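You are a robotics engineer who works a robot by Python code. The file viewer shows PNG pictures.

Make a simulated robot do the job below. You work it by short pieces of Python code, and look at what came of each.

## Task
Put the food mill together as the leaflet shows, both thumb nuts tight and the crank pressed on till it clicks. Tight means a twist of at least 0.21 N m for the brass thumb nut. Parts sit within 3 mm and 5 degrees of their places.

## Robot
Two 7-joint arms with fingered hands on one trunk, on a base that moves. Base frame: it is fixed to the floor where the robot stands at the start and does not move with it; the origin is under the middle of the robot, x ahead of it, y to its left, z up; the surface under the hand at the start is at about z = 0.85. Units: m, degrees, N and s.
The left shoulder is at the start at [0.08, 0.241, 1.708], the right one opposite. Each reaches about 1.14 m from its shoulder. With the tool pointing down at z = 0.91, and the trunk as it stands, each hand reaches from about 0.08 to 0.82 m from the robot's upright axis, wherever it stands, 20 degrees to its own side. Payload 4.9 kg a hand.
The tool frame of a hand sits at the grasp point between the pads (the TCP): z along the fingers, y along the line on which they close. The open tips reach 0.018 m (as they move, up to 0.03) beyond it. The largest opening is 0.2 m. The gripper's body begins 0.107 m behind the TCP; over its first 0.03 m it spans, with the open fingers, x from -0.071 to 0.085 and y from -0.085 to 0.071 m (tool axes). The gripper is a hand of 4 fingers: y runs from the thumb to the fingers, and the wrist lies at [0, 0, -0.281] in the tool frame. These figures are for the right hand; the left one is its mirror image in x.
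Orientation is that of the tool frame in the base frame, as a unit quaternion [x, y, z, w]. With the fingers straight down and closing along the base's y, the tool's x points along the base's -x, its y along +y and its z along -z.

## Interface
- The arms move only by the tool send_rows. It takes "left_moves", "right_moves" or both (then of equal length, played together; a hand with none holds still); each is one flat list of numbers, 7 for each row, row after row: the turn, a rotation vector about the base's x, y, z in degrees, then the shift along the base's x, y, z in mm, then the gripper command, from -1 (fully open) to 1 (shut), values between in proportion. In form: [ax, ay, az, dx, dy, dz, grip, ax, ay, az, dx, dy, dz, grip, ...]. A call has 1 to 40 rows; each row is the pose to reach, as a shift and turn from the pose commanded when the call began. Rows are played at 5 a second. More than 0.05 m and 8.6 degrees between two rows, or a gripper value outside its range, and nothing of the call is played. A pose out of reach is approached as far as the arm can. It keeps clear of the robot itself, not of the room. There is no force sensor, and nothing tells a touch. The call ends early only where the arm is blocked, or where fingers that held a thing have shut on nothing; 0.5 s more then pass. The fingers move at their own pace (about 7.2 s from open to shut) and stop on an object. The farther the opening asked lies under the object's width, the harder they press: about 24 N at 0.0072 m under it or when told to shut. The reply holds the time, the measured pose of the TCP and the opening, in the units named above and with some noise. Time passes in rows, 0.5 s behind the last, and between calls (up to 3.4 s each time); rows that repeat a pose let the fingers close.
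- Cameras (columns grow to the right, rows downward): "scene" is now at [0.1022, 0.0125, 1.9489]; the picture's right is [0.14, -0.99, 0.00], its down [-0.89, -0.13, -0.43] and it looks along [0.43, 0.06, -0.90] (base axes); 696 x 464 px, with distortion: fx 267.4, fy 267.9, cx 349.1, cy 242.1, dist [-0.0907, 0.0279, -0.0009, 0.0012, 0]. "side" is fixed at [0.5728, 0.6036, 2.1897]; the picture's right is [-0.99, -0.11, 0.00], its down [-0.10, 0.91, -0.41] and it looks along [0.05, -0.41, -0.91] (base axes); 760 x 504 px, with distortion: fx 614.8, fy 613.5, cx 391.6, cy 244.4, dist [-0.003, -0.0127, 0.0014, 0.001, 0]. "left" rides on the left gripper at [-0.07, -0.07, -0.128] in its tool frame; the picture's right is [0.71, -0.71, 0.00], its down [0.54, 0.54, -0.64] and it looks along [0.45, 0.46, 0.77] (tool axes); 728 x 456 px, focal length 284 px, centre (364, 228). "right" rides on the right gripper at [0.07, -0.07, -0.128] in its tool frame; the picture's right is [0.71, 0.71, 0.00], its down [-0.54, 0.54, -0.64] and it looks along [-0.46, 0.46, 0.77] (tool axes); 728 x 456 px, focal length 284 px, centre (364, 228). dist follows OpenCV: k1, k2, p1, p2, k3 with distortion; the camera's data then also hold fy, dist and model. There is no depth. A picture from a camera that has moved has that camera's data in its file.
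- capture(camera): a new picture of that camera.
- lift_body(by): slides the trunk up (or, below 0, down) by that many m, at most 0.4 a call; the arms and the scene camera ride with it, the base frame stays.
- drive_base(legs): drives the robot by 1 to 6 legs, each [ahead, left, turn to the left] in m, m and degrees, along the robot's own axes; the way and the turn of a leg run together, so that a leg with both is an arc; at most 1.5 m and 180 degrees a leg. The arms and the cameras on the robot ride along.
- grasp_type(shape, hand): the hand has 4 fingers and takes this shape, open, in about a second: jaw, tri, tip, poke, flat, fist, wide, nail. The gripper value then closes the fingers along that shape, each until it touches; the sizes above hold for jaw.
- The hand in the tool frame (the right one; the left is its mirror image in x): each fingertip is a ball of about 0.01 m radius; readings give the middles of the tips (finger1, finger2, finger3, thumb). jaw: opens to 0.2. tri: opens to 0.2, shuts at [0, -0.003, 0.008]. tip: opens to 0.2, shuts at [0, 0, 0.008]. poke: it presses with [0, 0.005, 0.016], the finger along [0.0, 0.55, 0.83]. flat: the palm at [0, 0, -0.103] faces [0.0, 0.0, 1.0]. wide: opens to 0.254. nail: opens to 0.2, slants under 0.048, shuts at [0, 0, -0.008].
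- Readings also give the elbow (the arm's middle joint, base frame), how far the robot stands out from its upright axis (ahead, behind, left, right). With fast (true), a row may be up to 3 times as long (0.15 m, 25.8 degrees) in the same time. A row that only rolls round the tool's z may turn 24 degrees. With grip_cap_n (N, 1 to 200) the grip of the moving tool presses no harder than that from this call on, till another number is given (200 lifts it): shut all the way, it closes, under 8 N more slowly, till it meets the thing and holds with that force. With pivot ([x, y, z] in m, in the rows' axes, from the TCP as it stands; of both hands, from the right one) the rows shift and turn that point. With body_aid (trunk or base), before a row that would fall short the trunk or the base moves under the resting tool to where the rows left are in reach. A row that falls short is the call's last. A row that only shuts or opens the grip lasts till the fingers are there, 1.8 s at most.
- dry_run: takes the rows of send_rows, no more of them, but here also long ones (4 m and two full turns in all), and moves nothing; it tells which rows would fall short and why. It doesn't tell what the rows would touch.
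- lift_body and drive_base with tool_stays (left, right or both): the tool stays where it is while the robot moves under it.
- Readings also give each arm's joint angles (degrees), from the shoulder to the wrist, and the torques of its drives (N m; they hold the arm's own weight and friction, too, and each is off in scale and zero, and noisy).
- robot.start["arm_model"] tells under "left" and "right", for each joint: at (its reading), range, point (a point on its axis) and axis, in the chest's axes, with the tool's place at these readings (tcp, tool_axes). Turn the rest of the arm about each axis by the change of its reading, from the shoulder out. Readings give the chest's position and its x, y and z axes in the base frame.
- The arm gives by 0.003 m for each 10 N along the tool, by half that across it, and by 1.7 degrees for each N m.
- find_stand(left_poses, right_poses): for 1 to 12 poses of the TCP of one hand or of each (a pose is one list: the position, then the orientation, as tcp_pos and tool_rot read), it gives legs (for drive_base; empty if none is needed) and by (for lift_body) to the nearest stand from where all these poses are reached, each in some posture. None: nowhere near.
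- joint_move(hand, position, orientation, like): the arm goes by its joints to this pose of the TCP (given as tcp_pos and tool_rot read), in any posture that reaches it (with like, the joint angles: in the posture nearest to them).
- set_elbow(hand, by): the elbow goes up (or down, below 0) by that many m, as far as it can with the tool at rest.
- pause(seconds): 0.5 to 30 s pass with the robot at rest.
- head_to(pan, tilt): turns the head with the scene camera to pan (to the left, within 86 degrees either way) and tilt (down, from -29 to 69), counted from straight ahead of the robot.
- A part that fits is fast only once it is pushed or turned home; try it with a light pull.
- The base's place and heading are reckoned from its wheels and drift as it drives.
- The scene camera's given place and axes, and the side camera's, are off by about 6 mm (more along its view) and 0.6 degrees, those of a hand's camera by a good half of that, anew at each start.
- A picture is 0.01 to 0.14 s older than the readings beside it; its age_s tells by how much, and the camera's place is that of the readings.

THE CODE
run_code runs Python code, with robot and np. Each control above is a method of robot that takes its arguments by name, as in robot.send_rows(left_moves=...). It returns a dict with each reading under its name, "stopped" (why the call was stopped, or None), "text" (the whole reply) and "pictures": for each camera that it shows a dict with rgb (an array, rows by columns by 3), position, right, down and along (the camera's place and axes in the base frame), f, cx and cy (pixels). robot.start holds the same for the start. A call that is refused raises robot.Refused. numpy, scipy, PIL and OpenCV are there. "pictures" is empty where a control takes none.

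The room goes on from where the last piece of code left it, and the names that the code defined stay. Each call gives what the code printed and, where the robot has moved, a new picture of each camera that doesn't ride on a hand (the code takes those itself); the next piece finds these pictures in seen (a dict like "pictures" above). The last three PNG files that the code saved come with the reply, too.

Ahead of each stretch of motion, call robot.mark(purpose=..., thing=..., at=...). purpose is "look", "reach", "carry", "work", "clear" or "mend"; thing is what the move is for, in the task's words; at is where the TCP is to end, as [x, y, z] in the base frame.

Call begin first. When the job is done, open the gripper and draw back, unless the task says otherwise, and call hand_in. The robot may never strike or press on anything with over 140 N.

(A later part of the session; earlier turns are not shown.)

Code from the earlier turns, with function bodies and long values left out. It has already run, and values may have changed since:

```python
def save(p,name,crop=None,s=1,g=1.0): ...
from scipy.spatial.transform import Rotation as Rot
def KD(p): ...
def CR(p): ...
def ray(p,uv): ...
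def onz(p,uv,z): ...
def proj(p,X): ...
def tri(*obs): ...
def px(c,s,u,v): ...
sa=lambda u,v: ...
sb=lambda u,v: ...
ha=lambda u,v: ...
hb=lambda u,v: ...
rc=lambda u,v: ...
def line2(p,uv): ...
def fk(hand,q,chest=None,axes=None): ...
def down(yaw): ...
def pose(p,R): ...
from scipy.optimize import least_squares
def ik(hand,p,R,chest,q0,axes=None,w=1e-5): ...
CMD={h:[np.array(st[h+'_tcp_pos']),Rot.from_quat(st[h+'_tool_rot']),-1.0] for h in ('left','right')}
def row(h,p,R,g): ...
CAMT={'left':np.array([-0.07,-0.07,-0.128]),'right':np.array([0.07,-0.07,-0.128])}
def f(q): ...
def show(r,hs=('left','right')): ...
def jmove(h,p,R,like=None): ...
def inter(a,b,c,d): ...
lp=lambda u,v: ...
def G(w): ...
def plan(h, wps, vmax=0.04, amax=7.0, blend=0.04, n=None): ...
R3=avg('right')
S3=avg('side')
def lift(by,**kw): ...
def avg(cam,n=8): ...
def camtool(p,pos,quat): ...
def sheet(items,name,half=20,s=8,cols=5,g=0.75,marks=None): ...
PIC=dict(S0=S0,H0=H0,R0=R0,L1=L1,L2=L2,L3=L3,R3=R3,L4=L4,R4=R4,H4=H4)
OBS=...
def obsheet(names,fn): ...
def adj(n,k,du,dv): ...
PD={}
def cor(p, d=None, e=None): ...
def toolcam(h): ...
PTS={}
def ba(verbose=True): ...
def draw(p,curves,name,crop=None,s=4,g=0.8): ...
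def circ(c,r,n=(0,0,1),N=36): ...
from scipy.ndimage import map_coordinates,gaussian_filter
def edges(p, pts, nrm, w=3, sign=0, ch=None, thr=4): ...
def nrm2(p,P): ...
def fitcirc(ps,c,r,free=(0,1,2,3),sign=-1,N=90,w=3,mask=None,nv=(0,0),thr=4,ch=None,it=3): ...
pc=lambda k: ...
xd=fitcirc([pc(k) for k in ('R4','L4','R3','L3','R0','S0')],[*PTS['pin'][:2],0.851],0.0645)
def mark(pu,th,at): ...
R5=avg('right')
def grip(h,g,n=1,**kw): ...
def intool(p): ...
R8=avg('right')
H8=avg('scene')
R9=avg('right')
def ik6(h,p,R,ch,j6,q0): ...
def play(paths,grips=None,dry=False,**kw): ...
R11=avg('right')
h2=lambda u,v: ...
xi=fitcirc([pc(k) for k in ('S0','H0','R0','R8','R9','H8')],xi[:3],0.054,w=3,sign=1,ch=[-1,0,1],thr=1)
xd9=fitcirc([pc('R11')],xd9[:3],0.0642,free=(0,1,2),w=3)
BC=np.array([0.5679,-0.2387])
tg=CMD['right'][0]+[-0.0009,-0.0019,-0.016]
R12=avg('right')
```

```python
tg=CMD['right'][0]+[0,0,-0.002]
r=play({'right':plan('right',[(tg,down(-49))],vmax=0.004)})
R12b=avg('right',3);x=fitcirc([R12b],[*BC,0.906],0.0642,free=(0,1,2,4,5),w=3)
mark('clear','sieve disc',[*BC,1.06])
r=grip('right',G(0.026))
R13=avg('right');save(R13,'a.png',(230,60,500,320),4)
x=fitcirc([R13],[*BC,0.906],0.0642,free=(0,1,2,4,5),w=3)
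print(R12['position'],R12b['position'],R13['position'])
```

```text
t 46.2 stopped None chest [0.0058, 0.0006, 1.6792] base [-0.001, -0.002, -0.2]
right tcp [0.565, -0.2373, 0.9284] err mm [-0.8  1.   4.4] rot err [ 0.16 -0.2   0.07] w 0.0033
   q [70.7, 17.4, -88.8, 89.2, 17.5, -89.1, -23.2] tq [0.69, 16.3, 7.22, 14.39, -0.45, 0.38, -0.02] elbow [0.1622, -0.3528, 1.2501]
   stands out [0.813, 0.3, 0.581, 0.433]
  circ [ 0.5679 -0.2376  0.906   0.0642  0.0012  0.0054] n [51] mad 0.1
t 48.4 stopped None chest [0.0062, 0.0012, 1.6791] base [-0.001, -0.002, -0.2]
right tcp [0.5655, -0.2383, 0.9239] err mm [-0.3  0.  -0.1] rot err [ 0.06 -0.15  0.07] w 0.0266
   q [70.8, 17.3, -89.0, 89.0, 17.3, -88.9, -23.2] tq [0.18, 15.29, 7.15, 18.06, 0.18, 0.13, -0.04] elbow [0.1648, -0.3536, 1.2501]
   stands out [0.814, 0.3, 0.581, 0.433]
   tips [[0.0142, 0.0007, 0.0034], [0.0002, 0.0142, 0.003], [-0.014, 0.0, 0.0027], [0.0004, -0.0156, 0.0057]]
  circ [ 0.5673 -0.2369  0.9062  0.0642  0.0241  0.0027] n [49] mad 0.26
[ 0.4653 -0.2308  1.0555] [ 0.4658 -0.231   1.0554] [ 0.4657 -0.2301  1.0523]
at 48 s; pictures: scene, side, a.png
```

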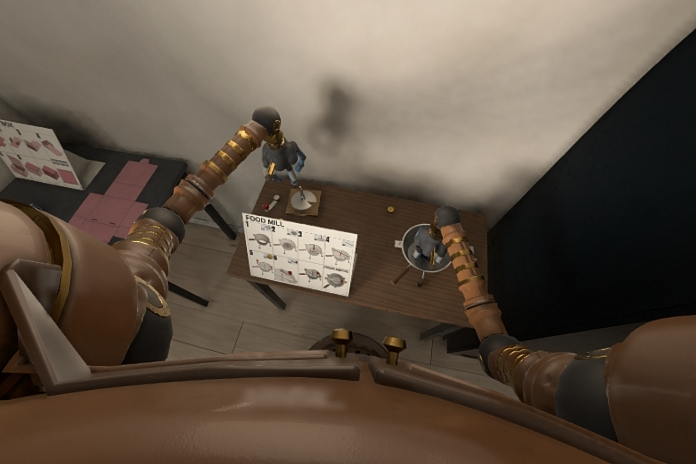

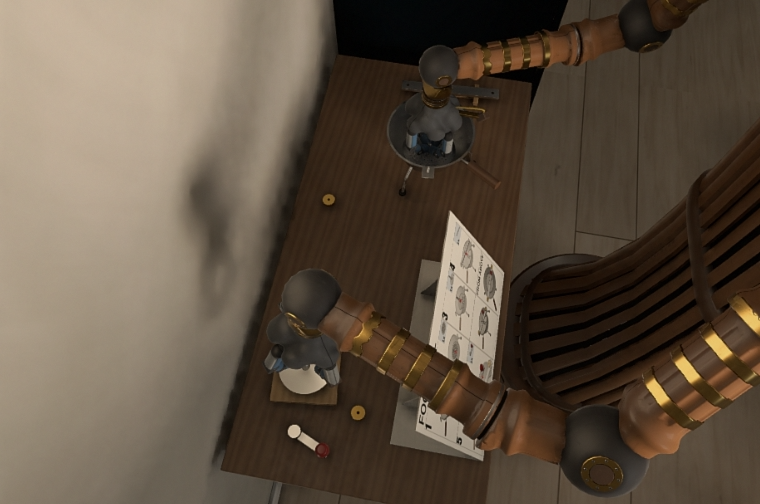

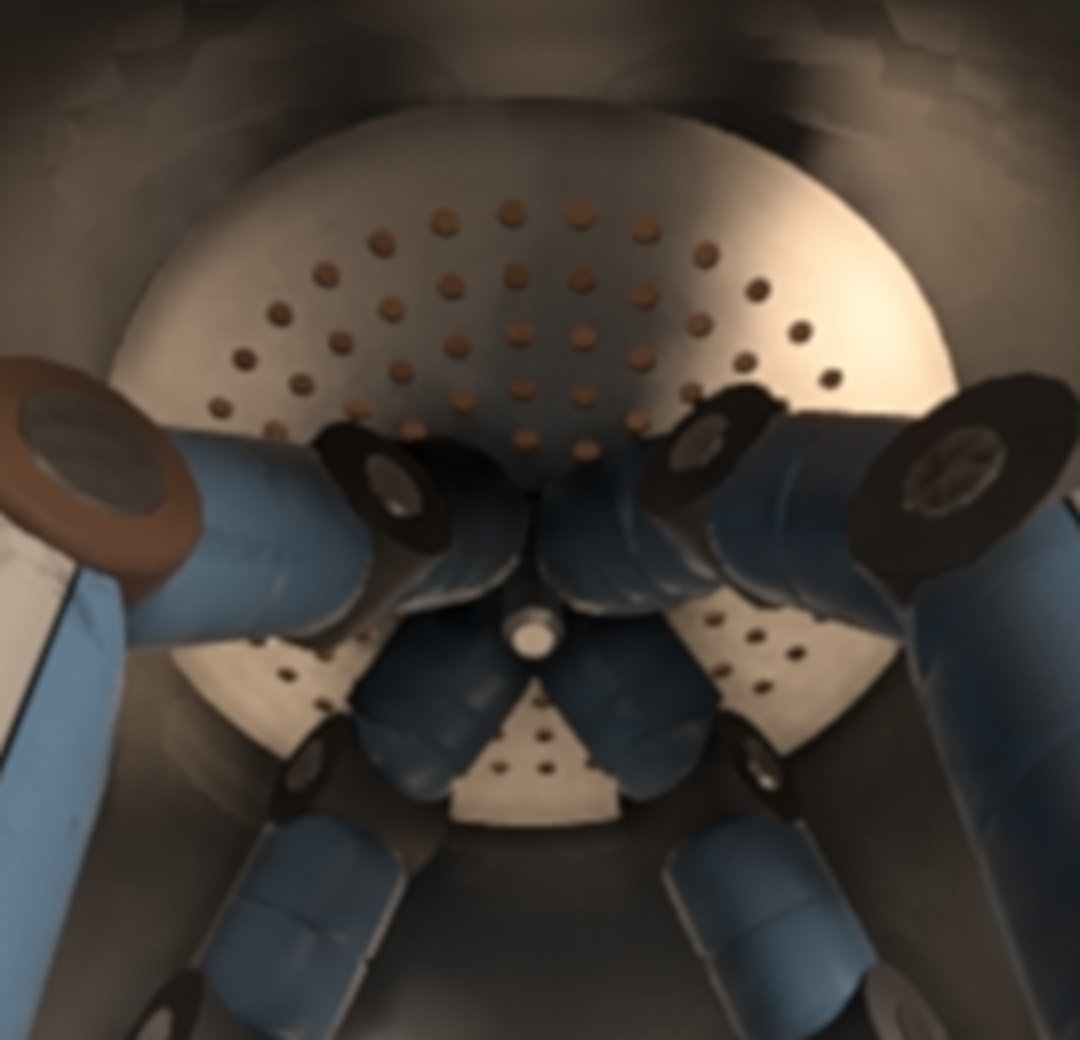

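```python
p0=CMD['right'][0].copy()
pr=[(p0+[0,0,z],down(-49)) for z in (0.003,0.008,0.016,0.03,0.05,0.075,0.095,0.108,0.112)]
r=play({'right':pr},{'right':[G(0.026)]*3+[G(0.066)]*6});print(r['right_fingertips'])
R14=avg('right');S14=avg('side');save(R14,'a.png',None,2)
x=fitcirc([R14],[*BC,0.906],0.0642,free=(0,1,2,4,5),w=3)
c=np.array(R3['position']);tcp3=np.array([0.7836,0.0145,1.1995]);d=np.r_[c[:2]-tcp3[:2],0];d/=np.linalg.norm(d)
draw(S3,[np.array([tcp3+[0,0,0.128]+d*k for k in (0.1,0.11,0.12,0.13,0.14,0.15)]),(np.array([tcp3+[0,0,0.15]+d*k for k in (0.1,0.11,0.12,0.13,0.14,0.15)]),(255,0,0))],'b.png',(255,70,405,200),6,0.6)
```

```text
t 51.3 stopped None chest [0.0063, 0.0011, 1.679] base [-0.001, -0.002, -0.2]
right tcp [0.564, -0.2378, 1.0357] err mm [-1.8  0.5 -0.3] rot err [ 0.06 -0.15  0.07] w 0.0676
   q [70.4, 19.6, -86.4, 103.4, 20.1, -103.4, -20.3] tq [0.51, 16.94, 8.01, 18.49, 0.18, 0.1, -0.09] elbow [0.1721, -0.3701, 1.2585]
   stands out [0.814, 0.3, 0.581, 0.449]
[[0.043, -0.0008, 0.0081], [0.0007, 0.0431, 0.008], [-0.0433, -0.0002, 0.0072], [0.0, -0.0435, 0.0082]]
  circ [ 0.5693 -0.2372  0.9035  0.0642  0.0097  0.0633] n [65] mad 0.17
at 51 s; pictures: scene, side, a.png, b.png
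```

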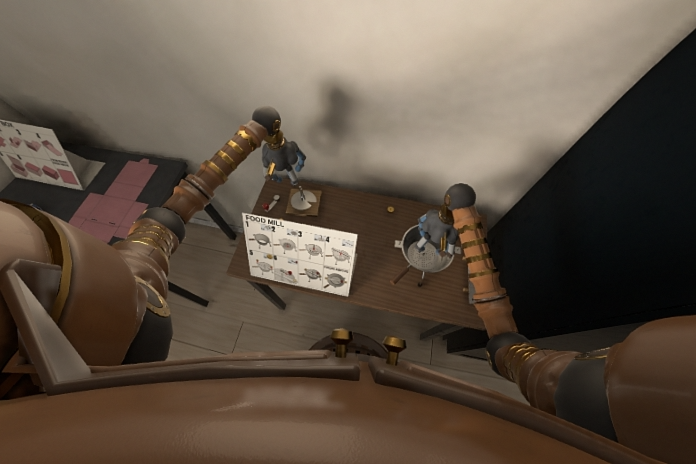

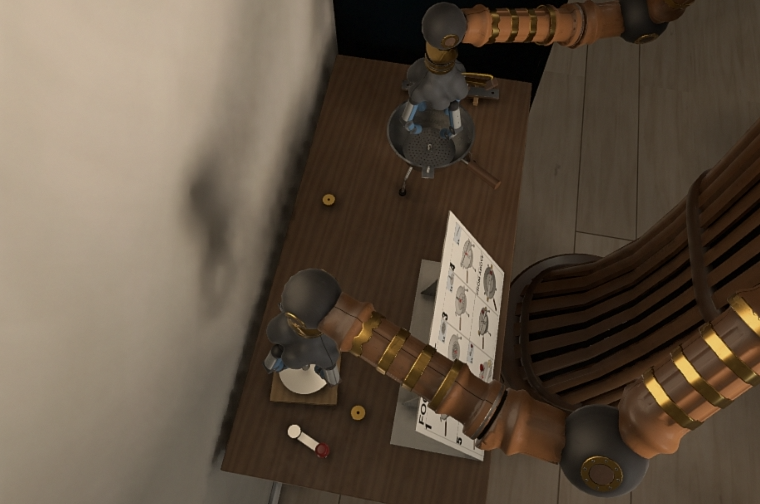

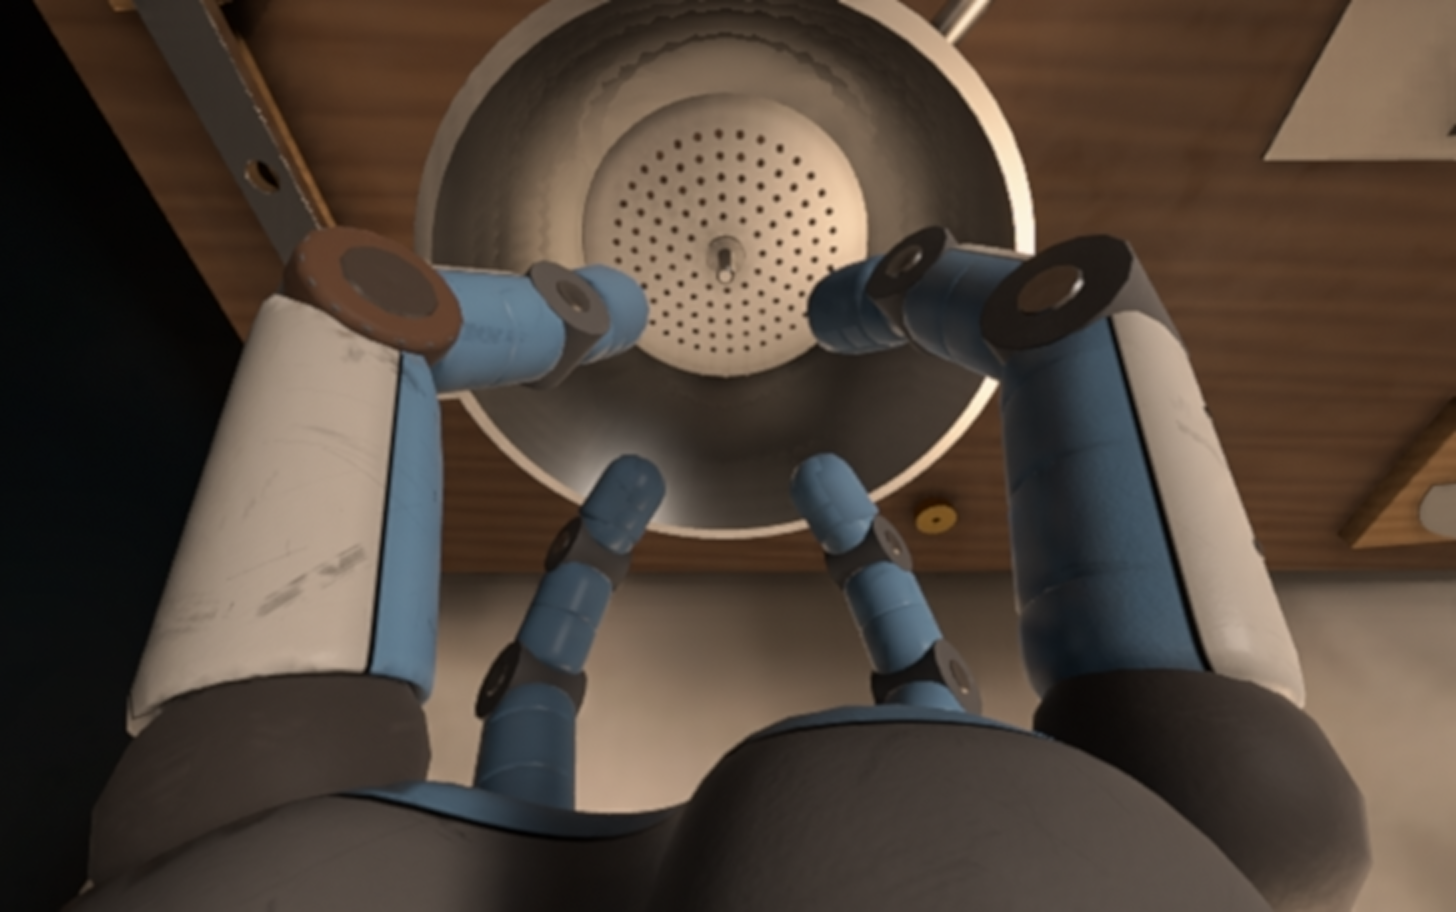

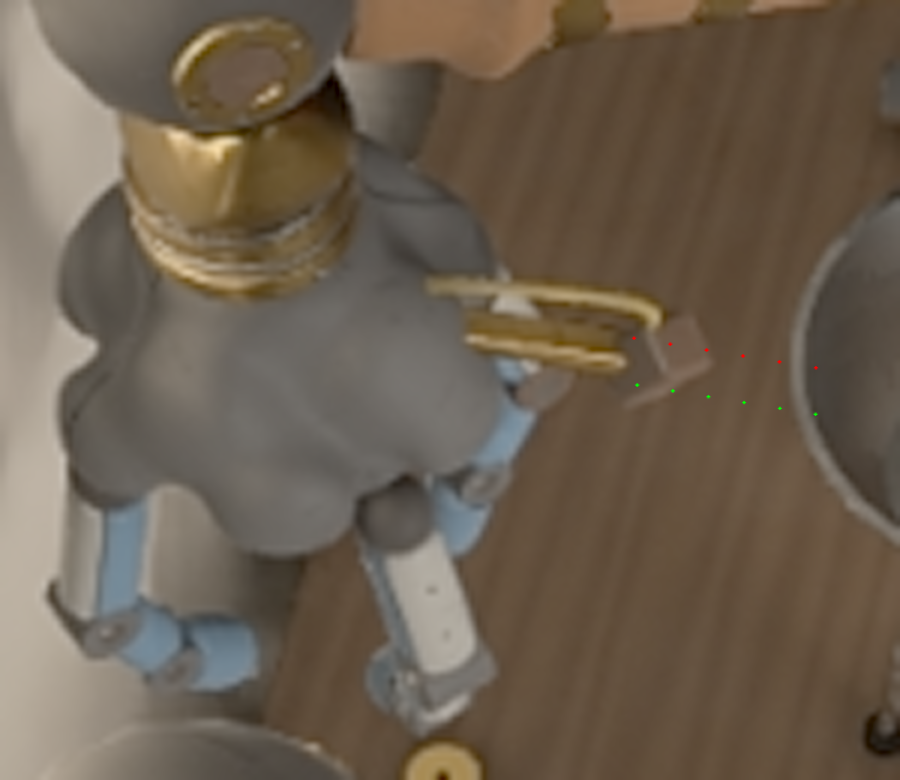

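```python
from scipy import ndimage as ni
def holes(p,c,rmin=0.012,rmax=0.056,sg=1.3,thr=6):
    g=np.asarray(p['rgb'],float)[...,2];d=gaussian_filter(g,sg*3)-gaussian_filter(g,sg)
    mx=(d==ni.maximum_filter(d,5))&(d>thr);out=[]
    for v,u in zip(*np.nonzero(mx)):
        if not(2<v<g.shape[0]-3 and 2<u<g.shape[1]-3):continue
        uu=u+(d[v,u-1]-d[v,u+1])/(2*(d[v,u-1]-2*d[v,u]+d[v,u+1]));vv=v+(d[v-1,u]-d[v+1,u])/(2*(d[v-1,u]-2*d[v,u]+d[v+1,u]))
        X=onz(p,(uu,vv),c[2])
        if rmin<np.linalg.norm(X[:2]-c[:2])<rmax: out.append((uu,vv))
    return np.array(out)
p=pc('R4');hh=holes(p,xd[:3],thr=10);rr=np.sort([np.linalg.norm(onz(p,u,xd[2])[:2]-xd[:2]) for u in hh]);print((rr*1000).round(1))
p=cor(R14);h14=holes(p,np.array([*BC,0.906]),thr=10);print(len(h14))
rings=np.array([np.median(rr[np.abs(rr-k)<0.003]) for k in (0.0175,0.0255,0.0335,0.0415,0.0495)]);print(rings)
def ringfit(p,hs,c0):
    rays=[ray(p,u) for u in hs];o=rays[0][0];D=np.array([d for _,d in rays])
    def f(x):
        n=np.array([x[3],x[4],1]);X=o+D*(((x[:3]-o)@n)/(D@n))[:,None];r=np.linalg.norm(X-x[:3],axis=1)
        return 1000*(r-rings[np.abs(r[:,None]-rings).argmin(1)])
    s=least_squares(f,np.r_[c0,0,0],loss='cauchy',f_scale=0.2);print('ring',s.x,np.median(np.abs(s.fun)));return s.x
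ringfit(pc('R4'),hh,xd[:3]);ringfit(p,h14,np.array([*BC,0.906]))
print('pin R13',onz(cor(R13),px((230,60),4,533,640),0.9287),'R14',onz(p,h2(725,277),0.9287))
draw(S14,[circ([*BC,0.906],0.0642),np.array([[*BC,0.9287]])],'a.png',(380,85,480,185),9,0.5)
draw(R14,[circ([*BC,0.906],0.0642),circ([*BC,0.9287],0.0025,N=10),circ([*BC,0.985],0.1036)],'b.png',(200,0,530,280),4,0.9)
```

```text
[16.2 16.3 16.5 16.7 16.8 16.9 16.9 17.2 17.4 17.5 17.5 17.5 22.4 24.8 24.8 24.9 25.  25.1 25.2 25.2 25.2 25.3 25.4 25.4 25.5 25.6 25.6 25.6 32.7 32.8 32.9
 32.9 33.  33.  33.1 33.2 33.2 33.2 33.3 33.3 33.3 33.3 33.4 33.5 33.5 33.5 33.5 33.6 40.7 40.7 40.8 40.9 40.9 40.9 40.9 41.  41.  41.  41.1 41.1 41.2 41.3
 41.3 41.3 41.4 41.4 41.4 41.4 41.4 41.5 41.5 41.5 41.5 41.6 48.8 48.9 48.9 48.9 49.  49.1 49.1 49.1 49.1 49.1 49.2 49.2 49.2 49.3 49.3 49.4 49.4 49.5 49.5
 49.5 49.5 49.5 49.5 49.5 49.6 49.7 49.7 50.  52.3 52.7 53.1]
118
[0.0169 0.0252 0.0333 0.0412 0.0493]
ring [ 0.8053  0.028   0.8506 -0.0017  0.0038] 0.07407840982090463
ring [ 0.5672 -0.239   0.9053  0.0008  0.0053] 0.059338468797135585
pin R13 [ 0.5674 -0.237   0.9287] R14 [ 0.5679 -0.2389  0.9287]
at 51 s; pictures: a.png, b.png
```

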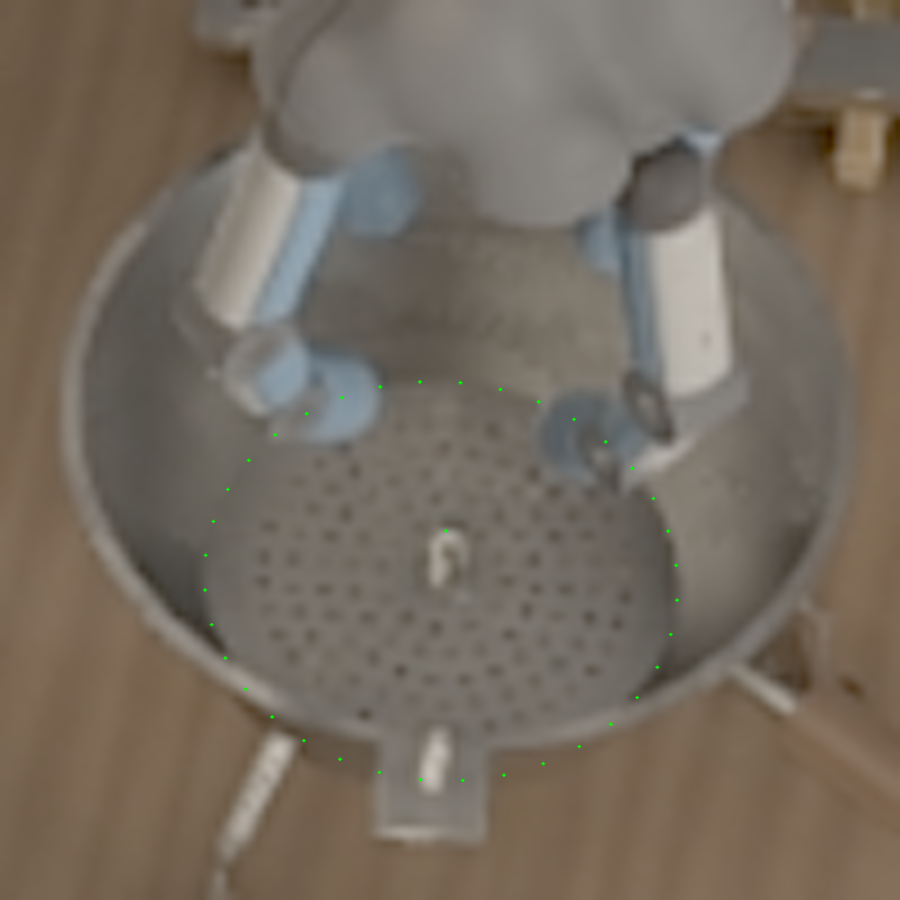

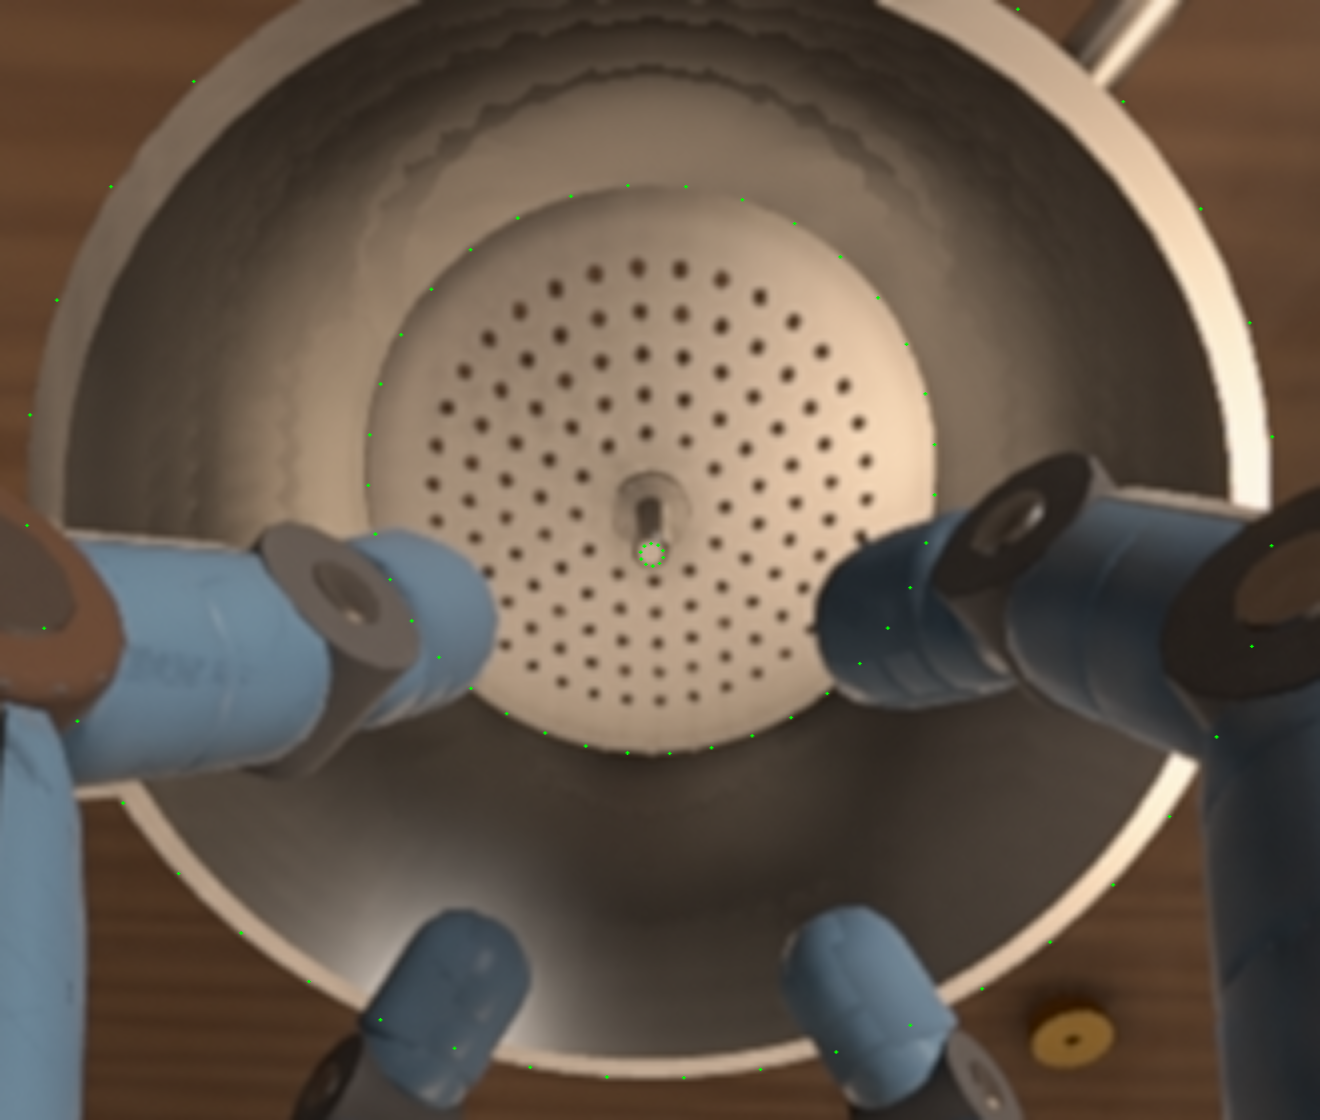

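```python
PIN=np.array([0.5675,-0.2388,0.9285])
def zon(p,uv,xy):
    o,d=ray(p,uv);t=((np.array(xy)-o[:2])@d[:2])/(d[:2]@d[:2]);return o+t*d
for uv in [(528,795),(533,697),(552,405),(560,300)]: print(zon(pc('L4'),px((300,80),11,*uv),PTS['shaft'][:2]))
print('holeF',tri((pc('S0'),sa(265,138)[1]),(pc('R8'),h2(175,267))))
print([onz(pc('S0'),sa(*q)[1],0.869) for q in [(265,138),(562,168),(858,194),(903,168),(902,232)]])
print('tipA dir',np.degrees(np.arctan2(*(PTS['tipA']-PTS['shaft'])[1::-1])),'tipB',np.degrees(np.arctan2(*(PTS['tipB']-PTS['shaft'])[1::-1])),'studs',np.degrees(np.arctan2(*(PTS['studR']-PTS['studL'])[1::-1])),PTS['tipA'],PTS['tipB'])
pr=plan('right',[([0.56,-0.28,1.047],down(-32)),([0.528,-0.455,1.047],down(38)),([0.528,-0.457,0.96],down(45))],n=22,blend=0.03)
pl=plan('left',[([0.775,0.318,1.05],down(-139)),([0.7823,0.3158,1.02],down(-139))],n=22)
play({'left':pl,'right':pr},dry=True)
save(H8,'a.png',(465,210,520,305),10,0.6)
```

```text
[0.7823 0.3158 0.9801]
[0.7823 0.3157 0.9637]
[0.7823 0.3158 0.906 ]
[0.7824 0.316  0.8814]
holeF (array([ 0.6406, -0.4607,  0.8656]), [np.float64(0.5), np.float64(0.5)])
[array([ 0.6402, -0.4585,  0.869 ]), array([ 0.5274, -0.4571,  0.869 ]), array([ 0.4158, -0.4576,  0.869 ]), array([ 0.3994, -0.4717,  0.869 ]), array([ 0.3987, -0.4417,  0.869 ])]
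tipA dir -88.32535006375355 tipB -126.59332614844507 studs -88.41249737609593 [0.7841 0.2561 0.8672] [0.7467 0.2678 0.8932]
22 rows: every row is in reach
left fingertips at the last pose, as now bent (base frame): [[0.753, 0.29, 1.012], [0.808, 0.286, 1.012], [0.812, 0.341, 1.012], [0.756, 0.346, 1.012]]
right fingertips at the last pose, as now bent (base frame): [[0.497, -0.487, 0.952], [0.497, -0.426, 0.953], [0.558, -0.426, 0.953], [0.558, -0.486, 0.952]]
at 51 s; pictures: scene, side, a.png
```

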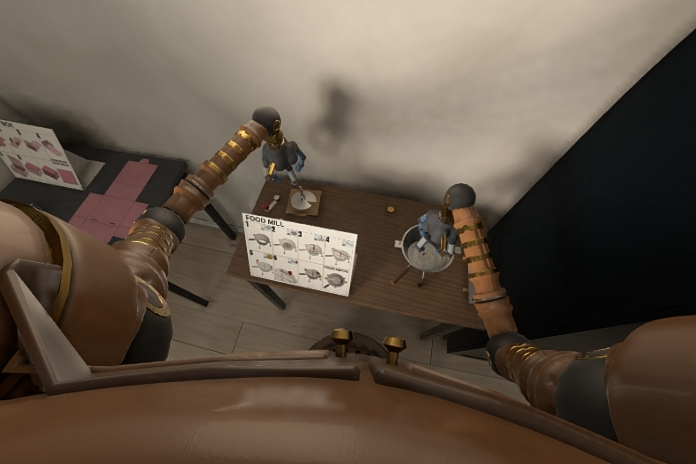

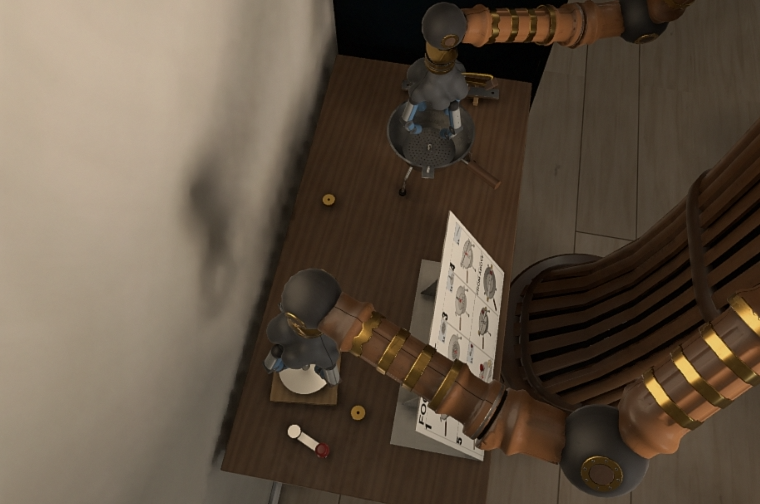

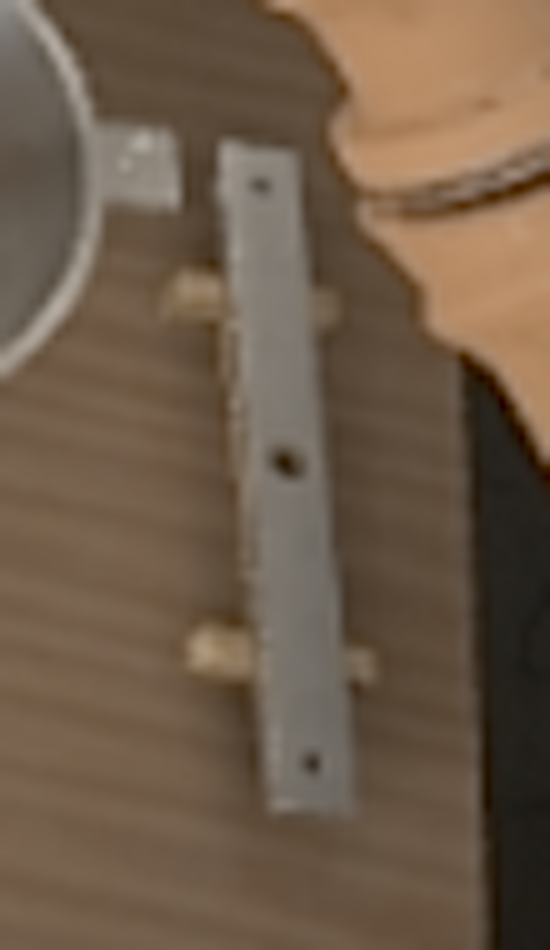

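```python
mark('reach','blade',[0.7823,0.3158,0.94])
pl=plan('left',[([0.775,0.318,1.05],down(-139)),([0.7823,0.3158,1.005],down(-139))],n=22)
r=play({'left':pl,'right':pr},{'left':G(0.04),'right':G(0.07)})
R15=avg('right');L15=avg('left');save(R15,'a.png',None,2);save(L15,'b.png',(270,40,460,260),5);save(L15,'c.png',(340,160,390,210),16)
```

```text
t 56.8 stopped None chest [0.0071, -0.0006, 1.6789] base [-0.001, -0.002, -0.2]
left tcp [0.782, 0.3172, 1.0034] err mm [-0.3  1.4 -1.6] rot err [-0.15  0.07 -0.29] w 0.0405
   q [35.4, 49.8, -74.0, 54.6, 48.7, -78.0, -31.5] tq [1.75, 24.02, 10.99, 12.58, -0.08, -0.21, 0.26] elbow [0.3864, 0.4103, 1.399]
right tcp [0.5281, -0.4561, 0.9595] err mm [ 0.1  0.9 -0.5] rot err [0.34 0.39 0.28] w 0.0711
   q [86.1, 47.4, -109.7, 91.8, 45.7, -76.8, -116.4] tq [0.86, 29.81, 14.06, 13.08, 0.09, 0.1, -0.07] elbow [0.1417, -0.558, 1.3651]
   stands out [0.855, 0.3, 0.498, 0.647]
at 57 s; pictures: scene, side, a.png, b.png, c.png
```

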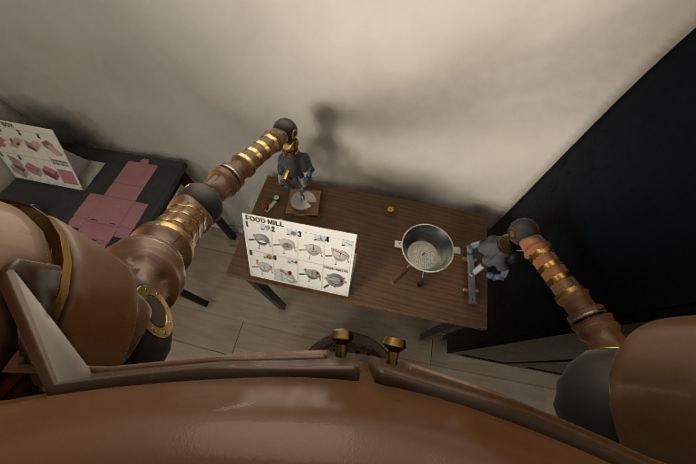

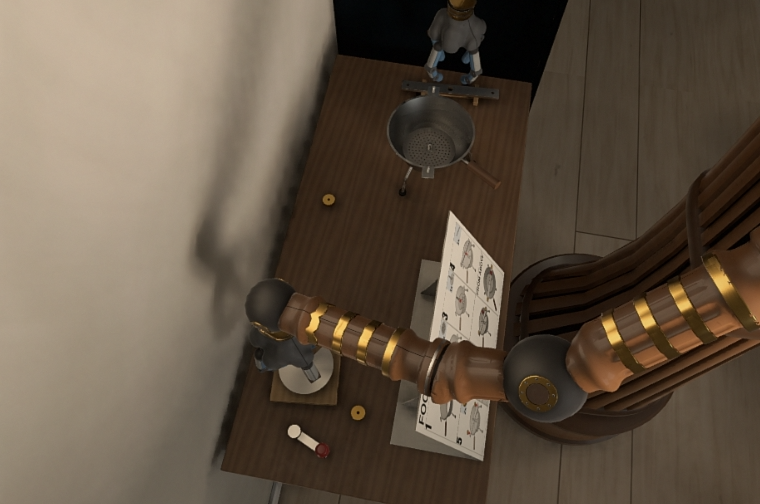

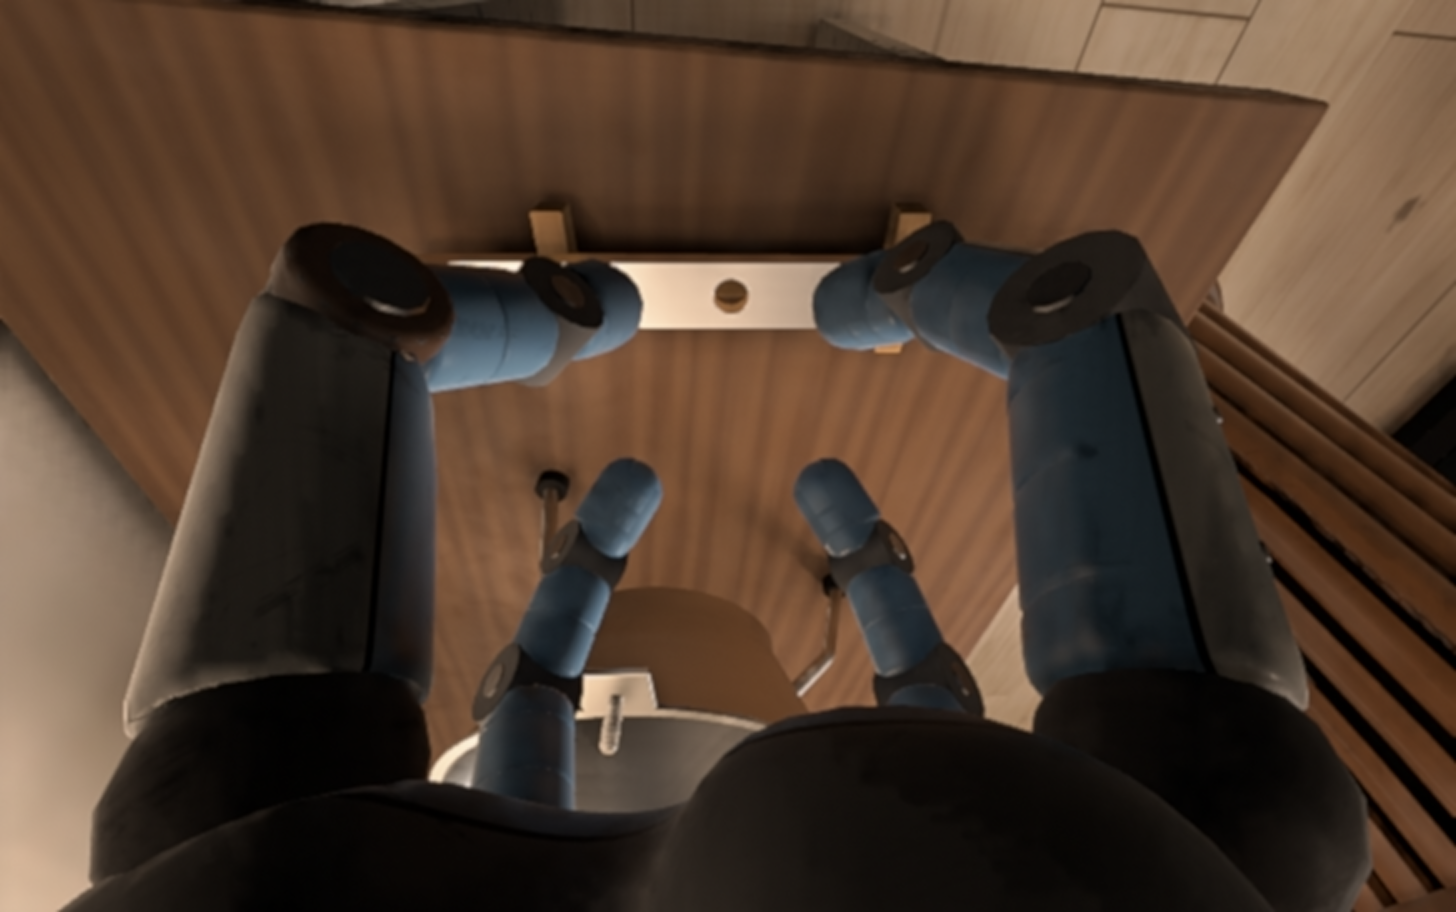

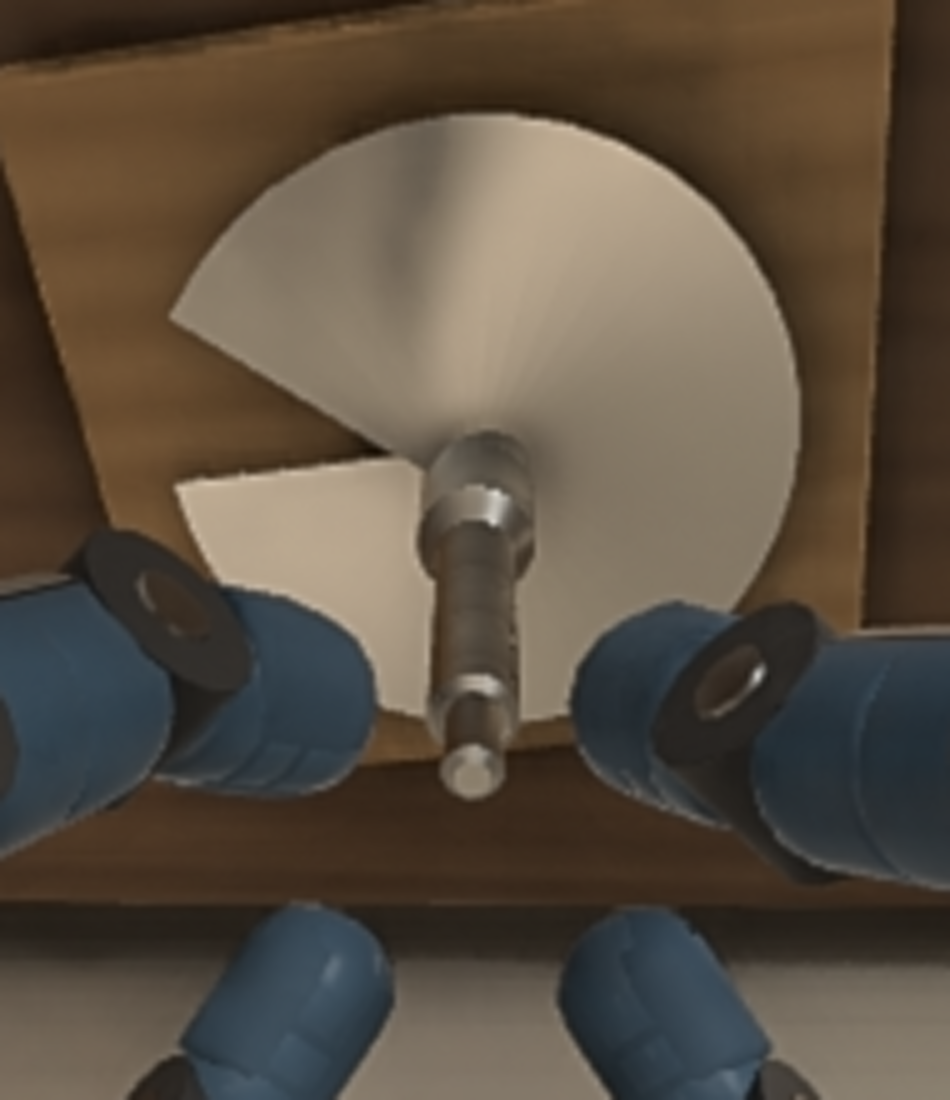

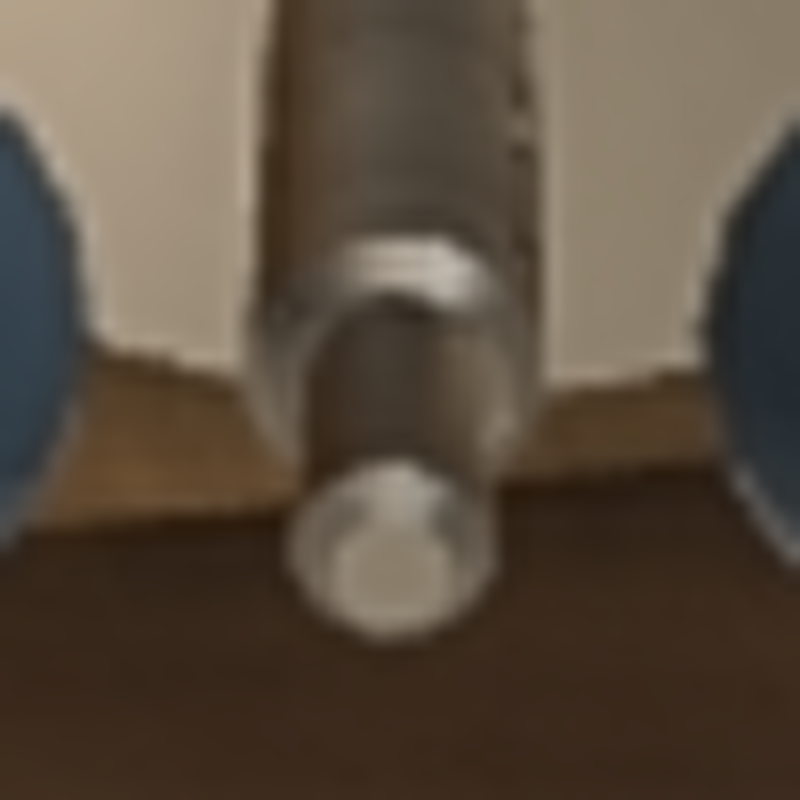

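```python
PIC.update(L15=L15,R15=R15,R14=R14)
OBS['shaft']['L15']=px((340,160),16,392,578);OBS['tipA']['L15']=px((270,40),5,174,486);OBS['tipB']['L15']=px((270,40),5,168,318)
OBS['barC']['R15']=h2(731,296);OBS['studR']['R15']=h2(609,749);OBS['nut1']['R14']=h2(936,519.5)
ba(['shaft','tipA','tipB','barC','studR','studL','nut1','hub'])
print(onz(cor(L15),OBS['shaft']['L15'],PTS['shaft'][2]))
def tcpof(p):
    # tool pose implied by the (nominal) camera pose
    M=CR(p);Mt=CR(toolcam(p['cam']));R=M.T@Mt
    return np.array(p['position'])-R@CAMT[p['cam']],Rot.from_matrix(R)
print(tcpof(L15)[0],CMD['left'][0])
pg=np.array([0.7825,0.3154,0.944])
pl=plan('left',[(pg,down(-139))],vmax=0.015)
r=play({'left':pl},{'left':G(0.026)})
L16=avg('left');save(L16,'a.png',(250,60,480,300),4);print(tcpof(L16)[0])
```

```text
left [-0.09 -0.02 -6.09  0.03 -0.17 -0.22] sd [0.52 0.51 1.11 0.11 0.11 0.09]
right [-0.11  1.97  1.89 -0.15  0.15  0.23] sd [0.46 0.48 0.86 0.09 0.09 0.08]
scene [ 0.05  0.66 -3.56 -0.23  0.39 -0.06] sd [2.96 2.78 1.97 0.16 0.16 0.11]
side [-1.96 -0.3  11.87  0.06  0.46  0.17] sd [3.49 2.94 2.02 0.12 0.14 0.08]
nut1 [ 0.7961 -0.0936  0.866 ] [0.8 0.6 1.2] {'S0': 0.1, 'H0': 0.3, 'R0': 0.3, 'R3': 0.3, 'L3': 0.1, 'L2': 0.3, 'H4': 0.1, 'R14': 0.2}
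shaft [0.7822 0.3162 0.9806] [0.8 0.5 1. ] {'S0': 0.6, 'R0': 0.3, 'L4': 0.2, 'R3': 0.2, 'L3': 0.4, 'L2': 0.2, 'L15': 0.1}
hub [0.7843 0.4508 0.8707] [1.  0.8 1.4] {'S0': 0.5, 'H0': 0.2, 'R0': 0.4, 'L4': 0.2, 'R3': 0.2, 'L3': 0.3, 'L2': 0.2}
tipA [0.7842 0.2568 0.8679] [0.8 0.6 1.3] {'S0': 0.1, 'L4': 0.1, 'R3': 0.2, 'L3': 0.4, 'L2': 0.1, 'L15': 0.3}
tipB [0.7466 0.2684 0.8938] [0.8 0.5 1.2] {'S0': 0.2, 'L4': 0.1, 'R3': 0.2, 'L3': 0.4, 'L2': 0.4, 'L15': 0.2}
studL [ 0.5643 -0.1255  1.0038] [0.5 0.5 0.9] {'S0': 0.0, 'H0': 0.4, 'R0': 0.6, 'R8': 0.2, 'R9': 0.3, 'R11': 0.1}
studR [ 0.569  -0.35    1.0048] [0.5 0.6 0.9] {'S0': 0.7, 'H0': 0.4, 'R9': 0.9, 'R11': 0.4, 'R15': 0.3}
barC [ 0.5255 -0.4534  0.8735] [0.6 0.6 1. ] {'S0': 0.2, 'R9': 0.2, 'R11': 0.2, 'H8': 0.1, 'R15': 0.2}
[0.7826 0.3172 0.9806]
[0.7826 0.318  1.0036] [0.7823 0.3158 1.005 ]
t 58.7 stopped None chest [0.007, -0.0009, 1.6793] base [-0.001, -0.002, -0.2]
left tcp [0.7835, 0.316, 0.9435] err mm [ 1.   0.6 -0.5] rot err [-0.21 -0.08 -0.29] w 0.0255
   q [28.7, 49.3, -73.1, 40.8, 50.9, -69.2, -36.2] tq [1.66, 23.09, 9.46, 10.53, -0.06, -0.31, 0.31] elbow [0.4019, 0.3705, 1.3962]
   stands out [0.856, 0.3, 0.456, 0.647]
[0.7828 0.3175 0.9448]
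at 59 s; pictures: scene, side, a.png
```

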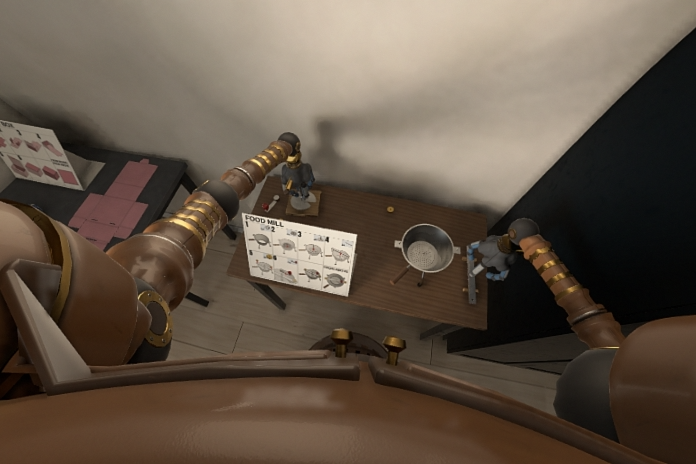

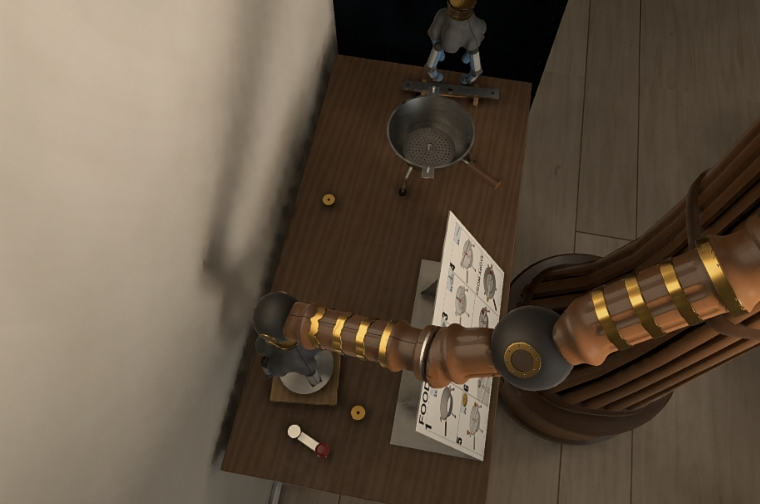

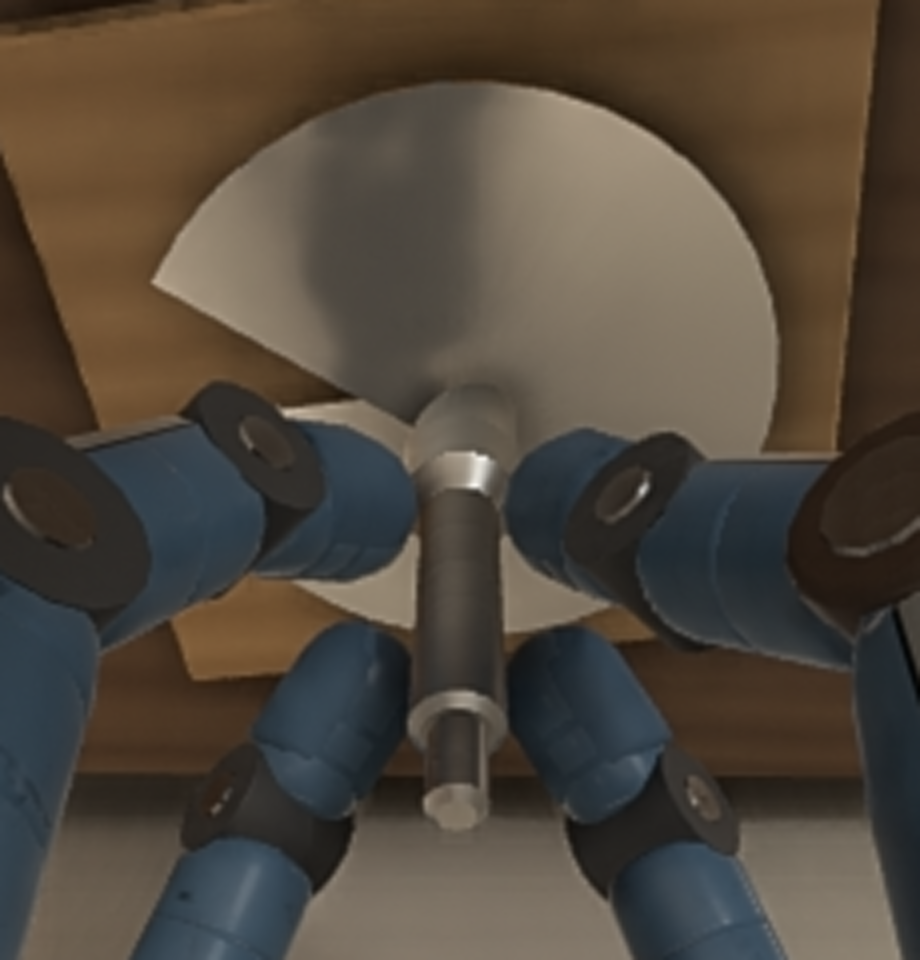

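```python
r=grip('left',1.0,2)
L17=avg('left',4)
mark('carry','blade',[*PIN[:2],0.986])
r=play({'left':plan('left',[(pg+[0,0,0.045],down(-139))],vmax=0.01)})
L18=avg('left');save(L18,'a.png',(250,60,480,300),4);save(L17,'b.png',(250,60,480,300),4)
```

```text
t 60.8 stopped None chest [0.0072, -0.0008, 1.6793] base [-0.001, -0.002, -0.2]
left tcp [0.7834, 0.3158, 0.944] err mm [0.9 0.4 0. ] rot err [-0.15  0.07 -0.29] w 0.0074
   q [28.8, 49.3, -73.1, 41.0, 50.8, -69.4, -36.1] tq [1.63, 25.36, 9.08, 9.86, -0.07, -0.09, 0.31] elbow [0.4019, 0.3705, 1.3962]
   stands out [0.856, 0.3, 0.457, 0.647]
   tips [[-0.0138, 0.0003, 0.0082], [0.001, 0.0117, 0.0083], [0.0111, 0.0009, 0.0077], [0.0002, -0.0151, 0.0082]]
t 62.7 stopped None chest [0.0073, -0.0006, 1.6793] base [-0.001, -0.002, -0.2]
left tcp [0.7836, 0.3164, 0.9887] err mm [ 1.1  1.  -0.3] rot err [-0.21 -0.08 -0.29] w 0.0071
   q [33.9, 49.4, -73.6, 51.7, 48.7, -76.0, -32.5] tq [0.44, 25.75, 11.43, 12.4, 0.06, -0.1, 0.16] elbow [0.3899, 0.4044, 1.3978]
   stands out [0.855, 0.3, 0.489, 0.647]
at 63 s; pictures: scene, side, a.png, b.png
```

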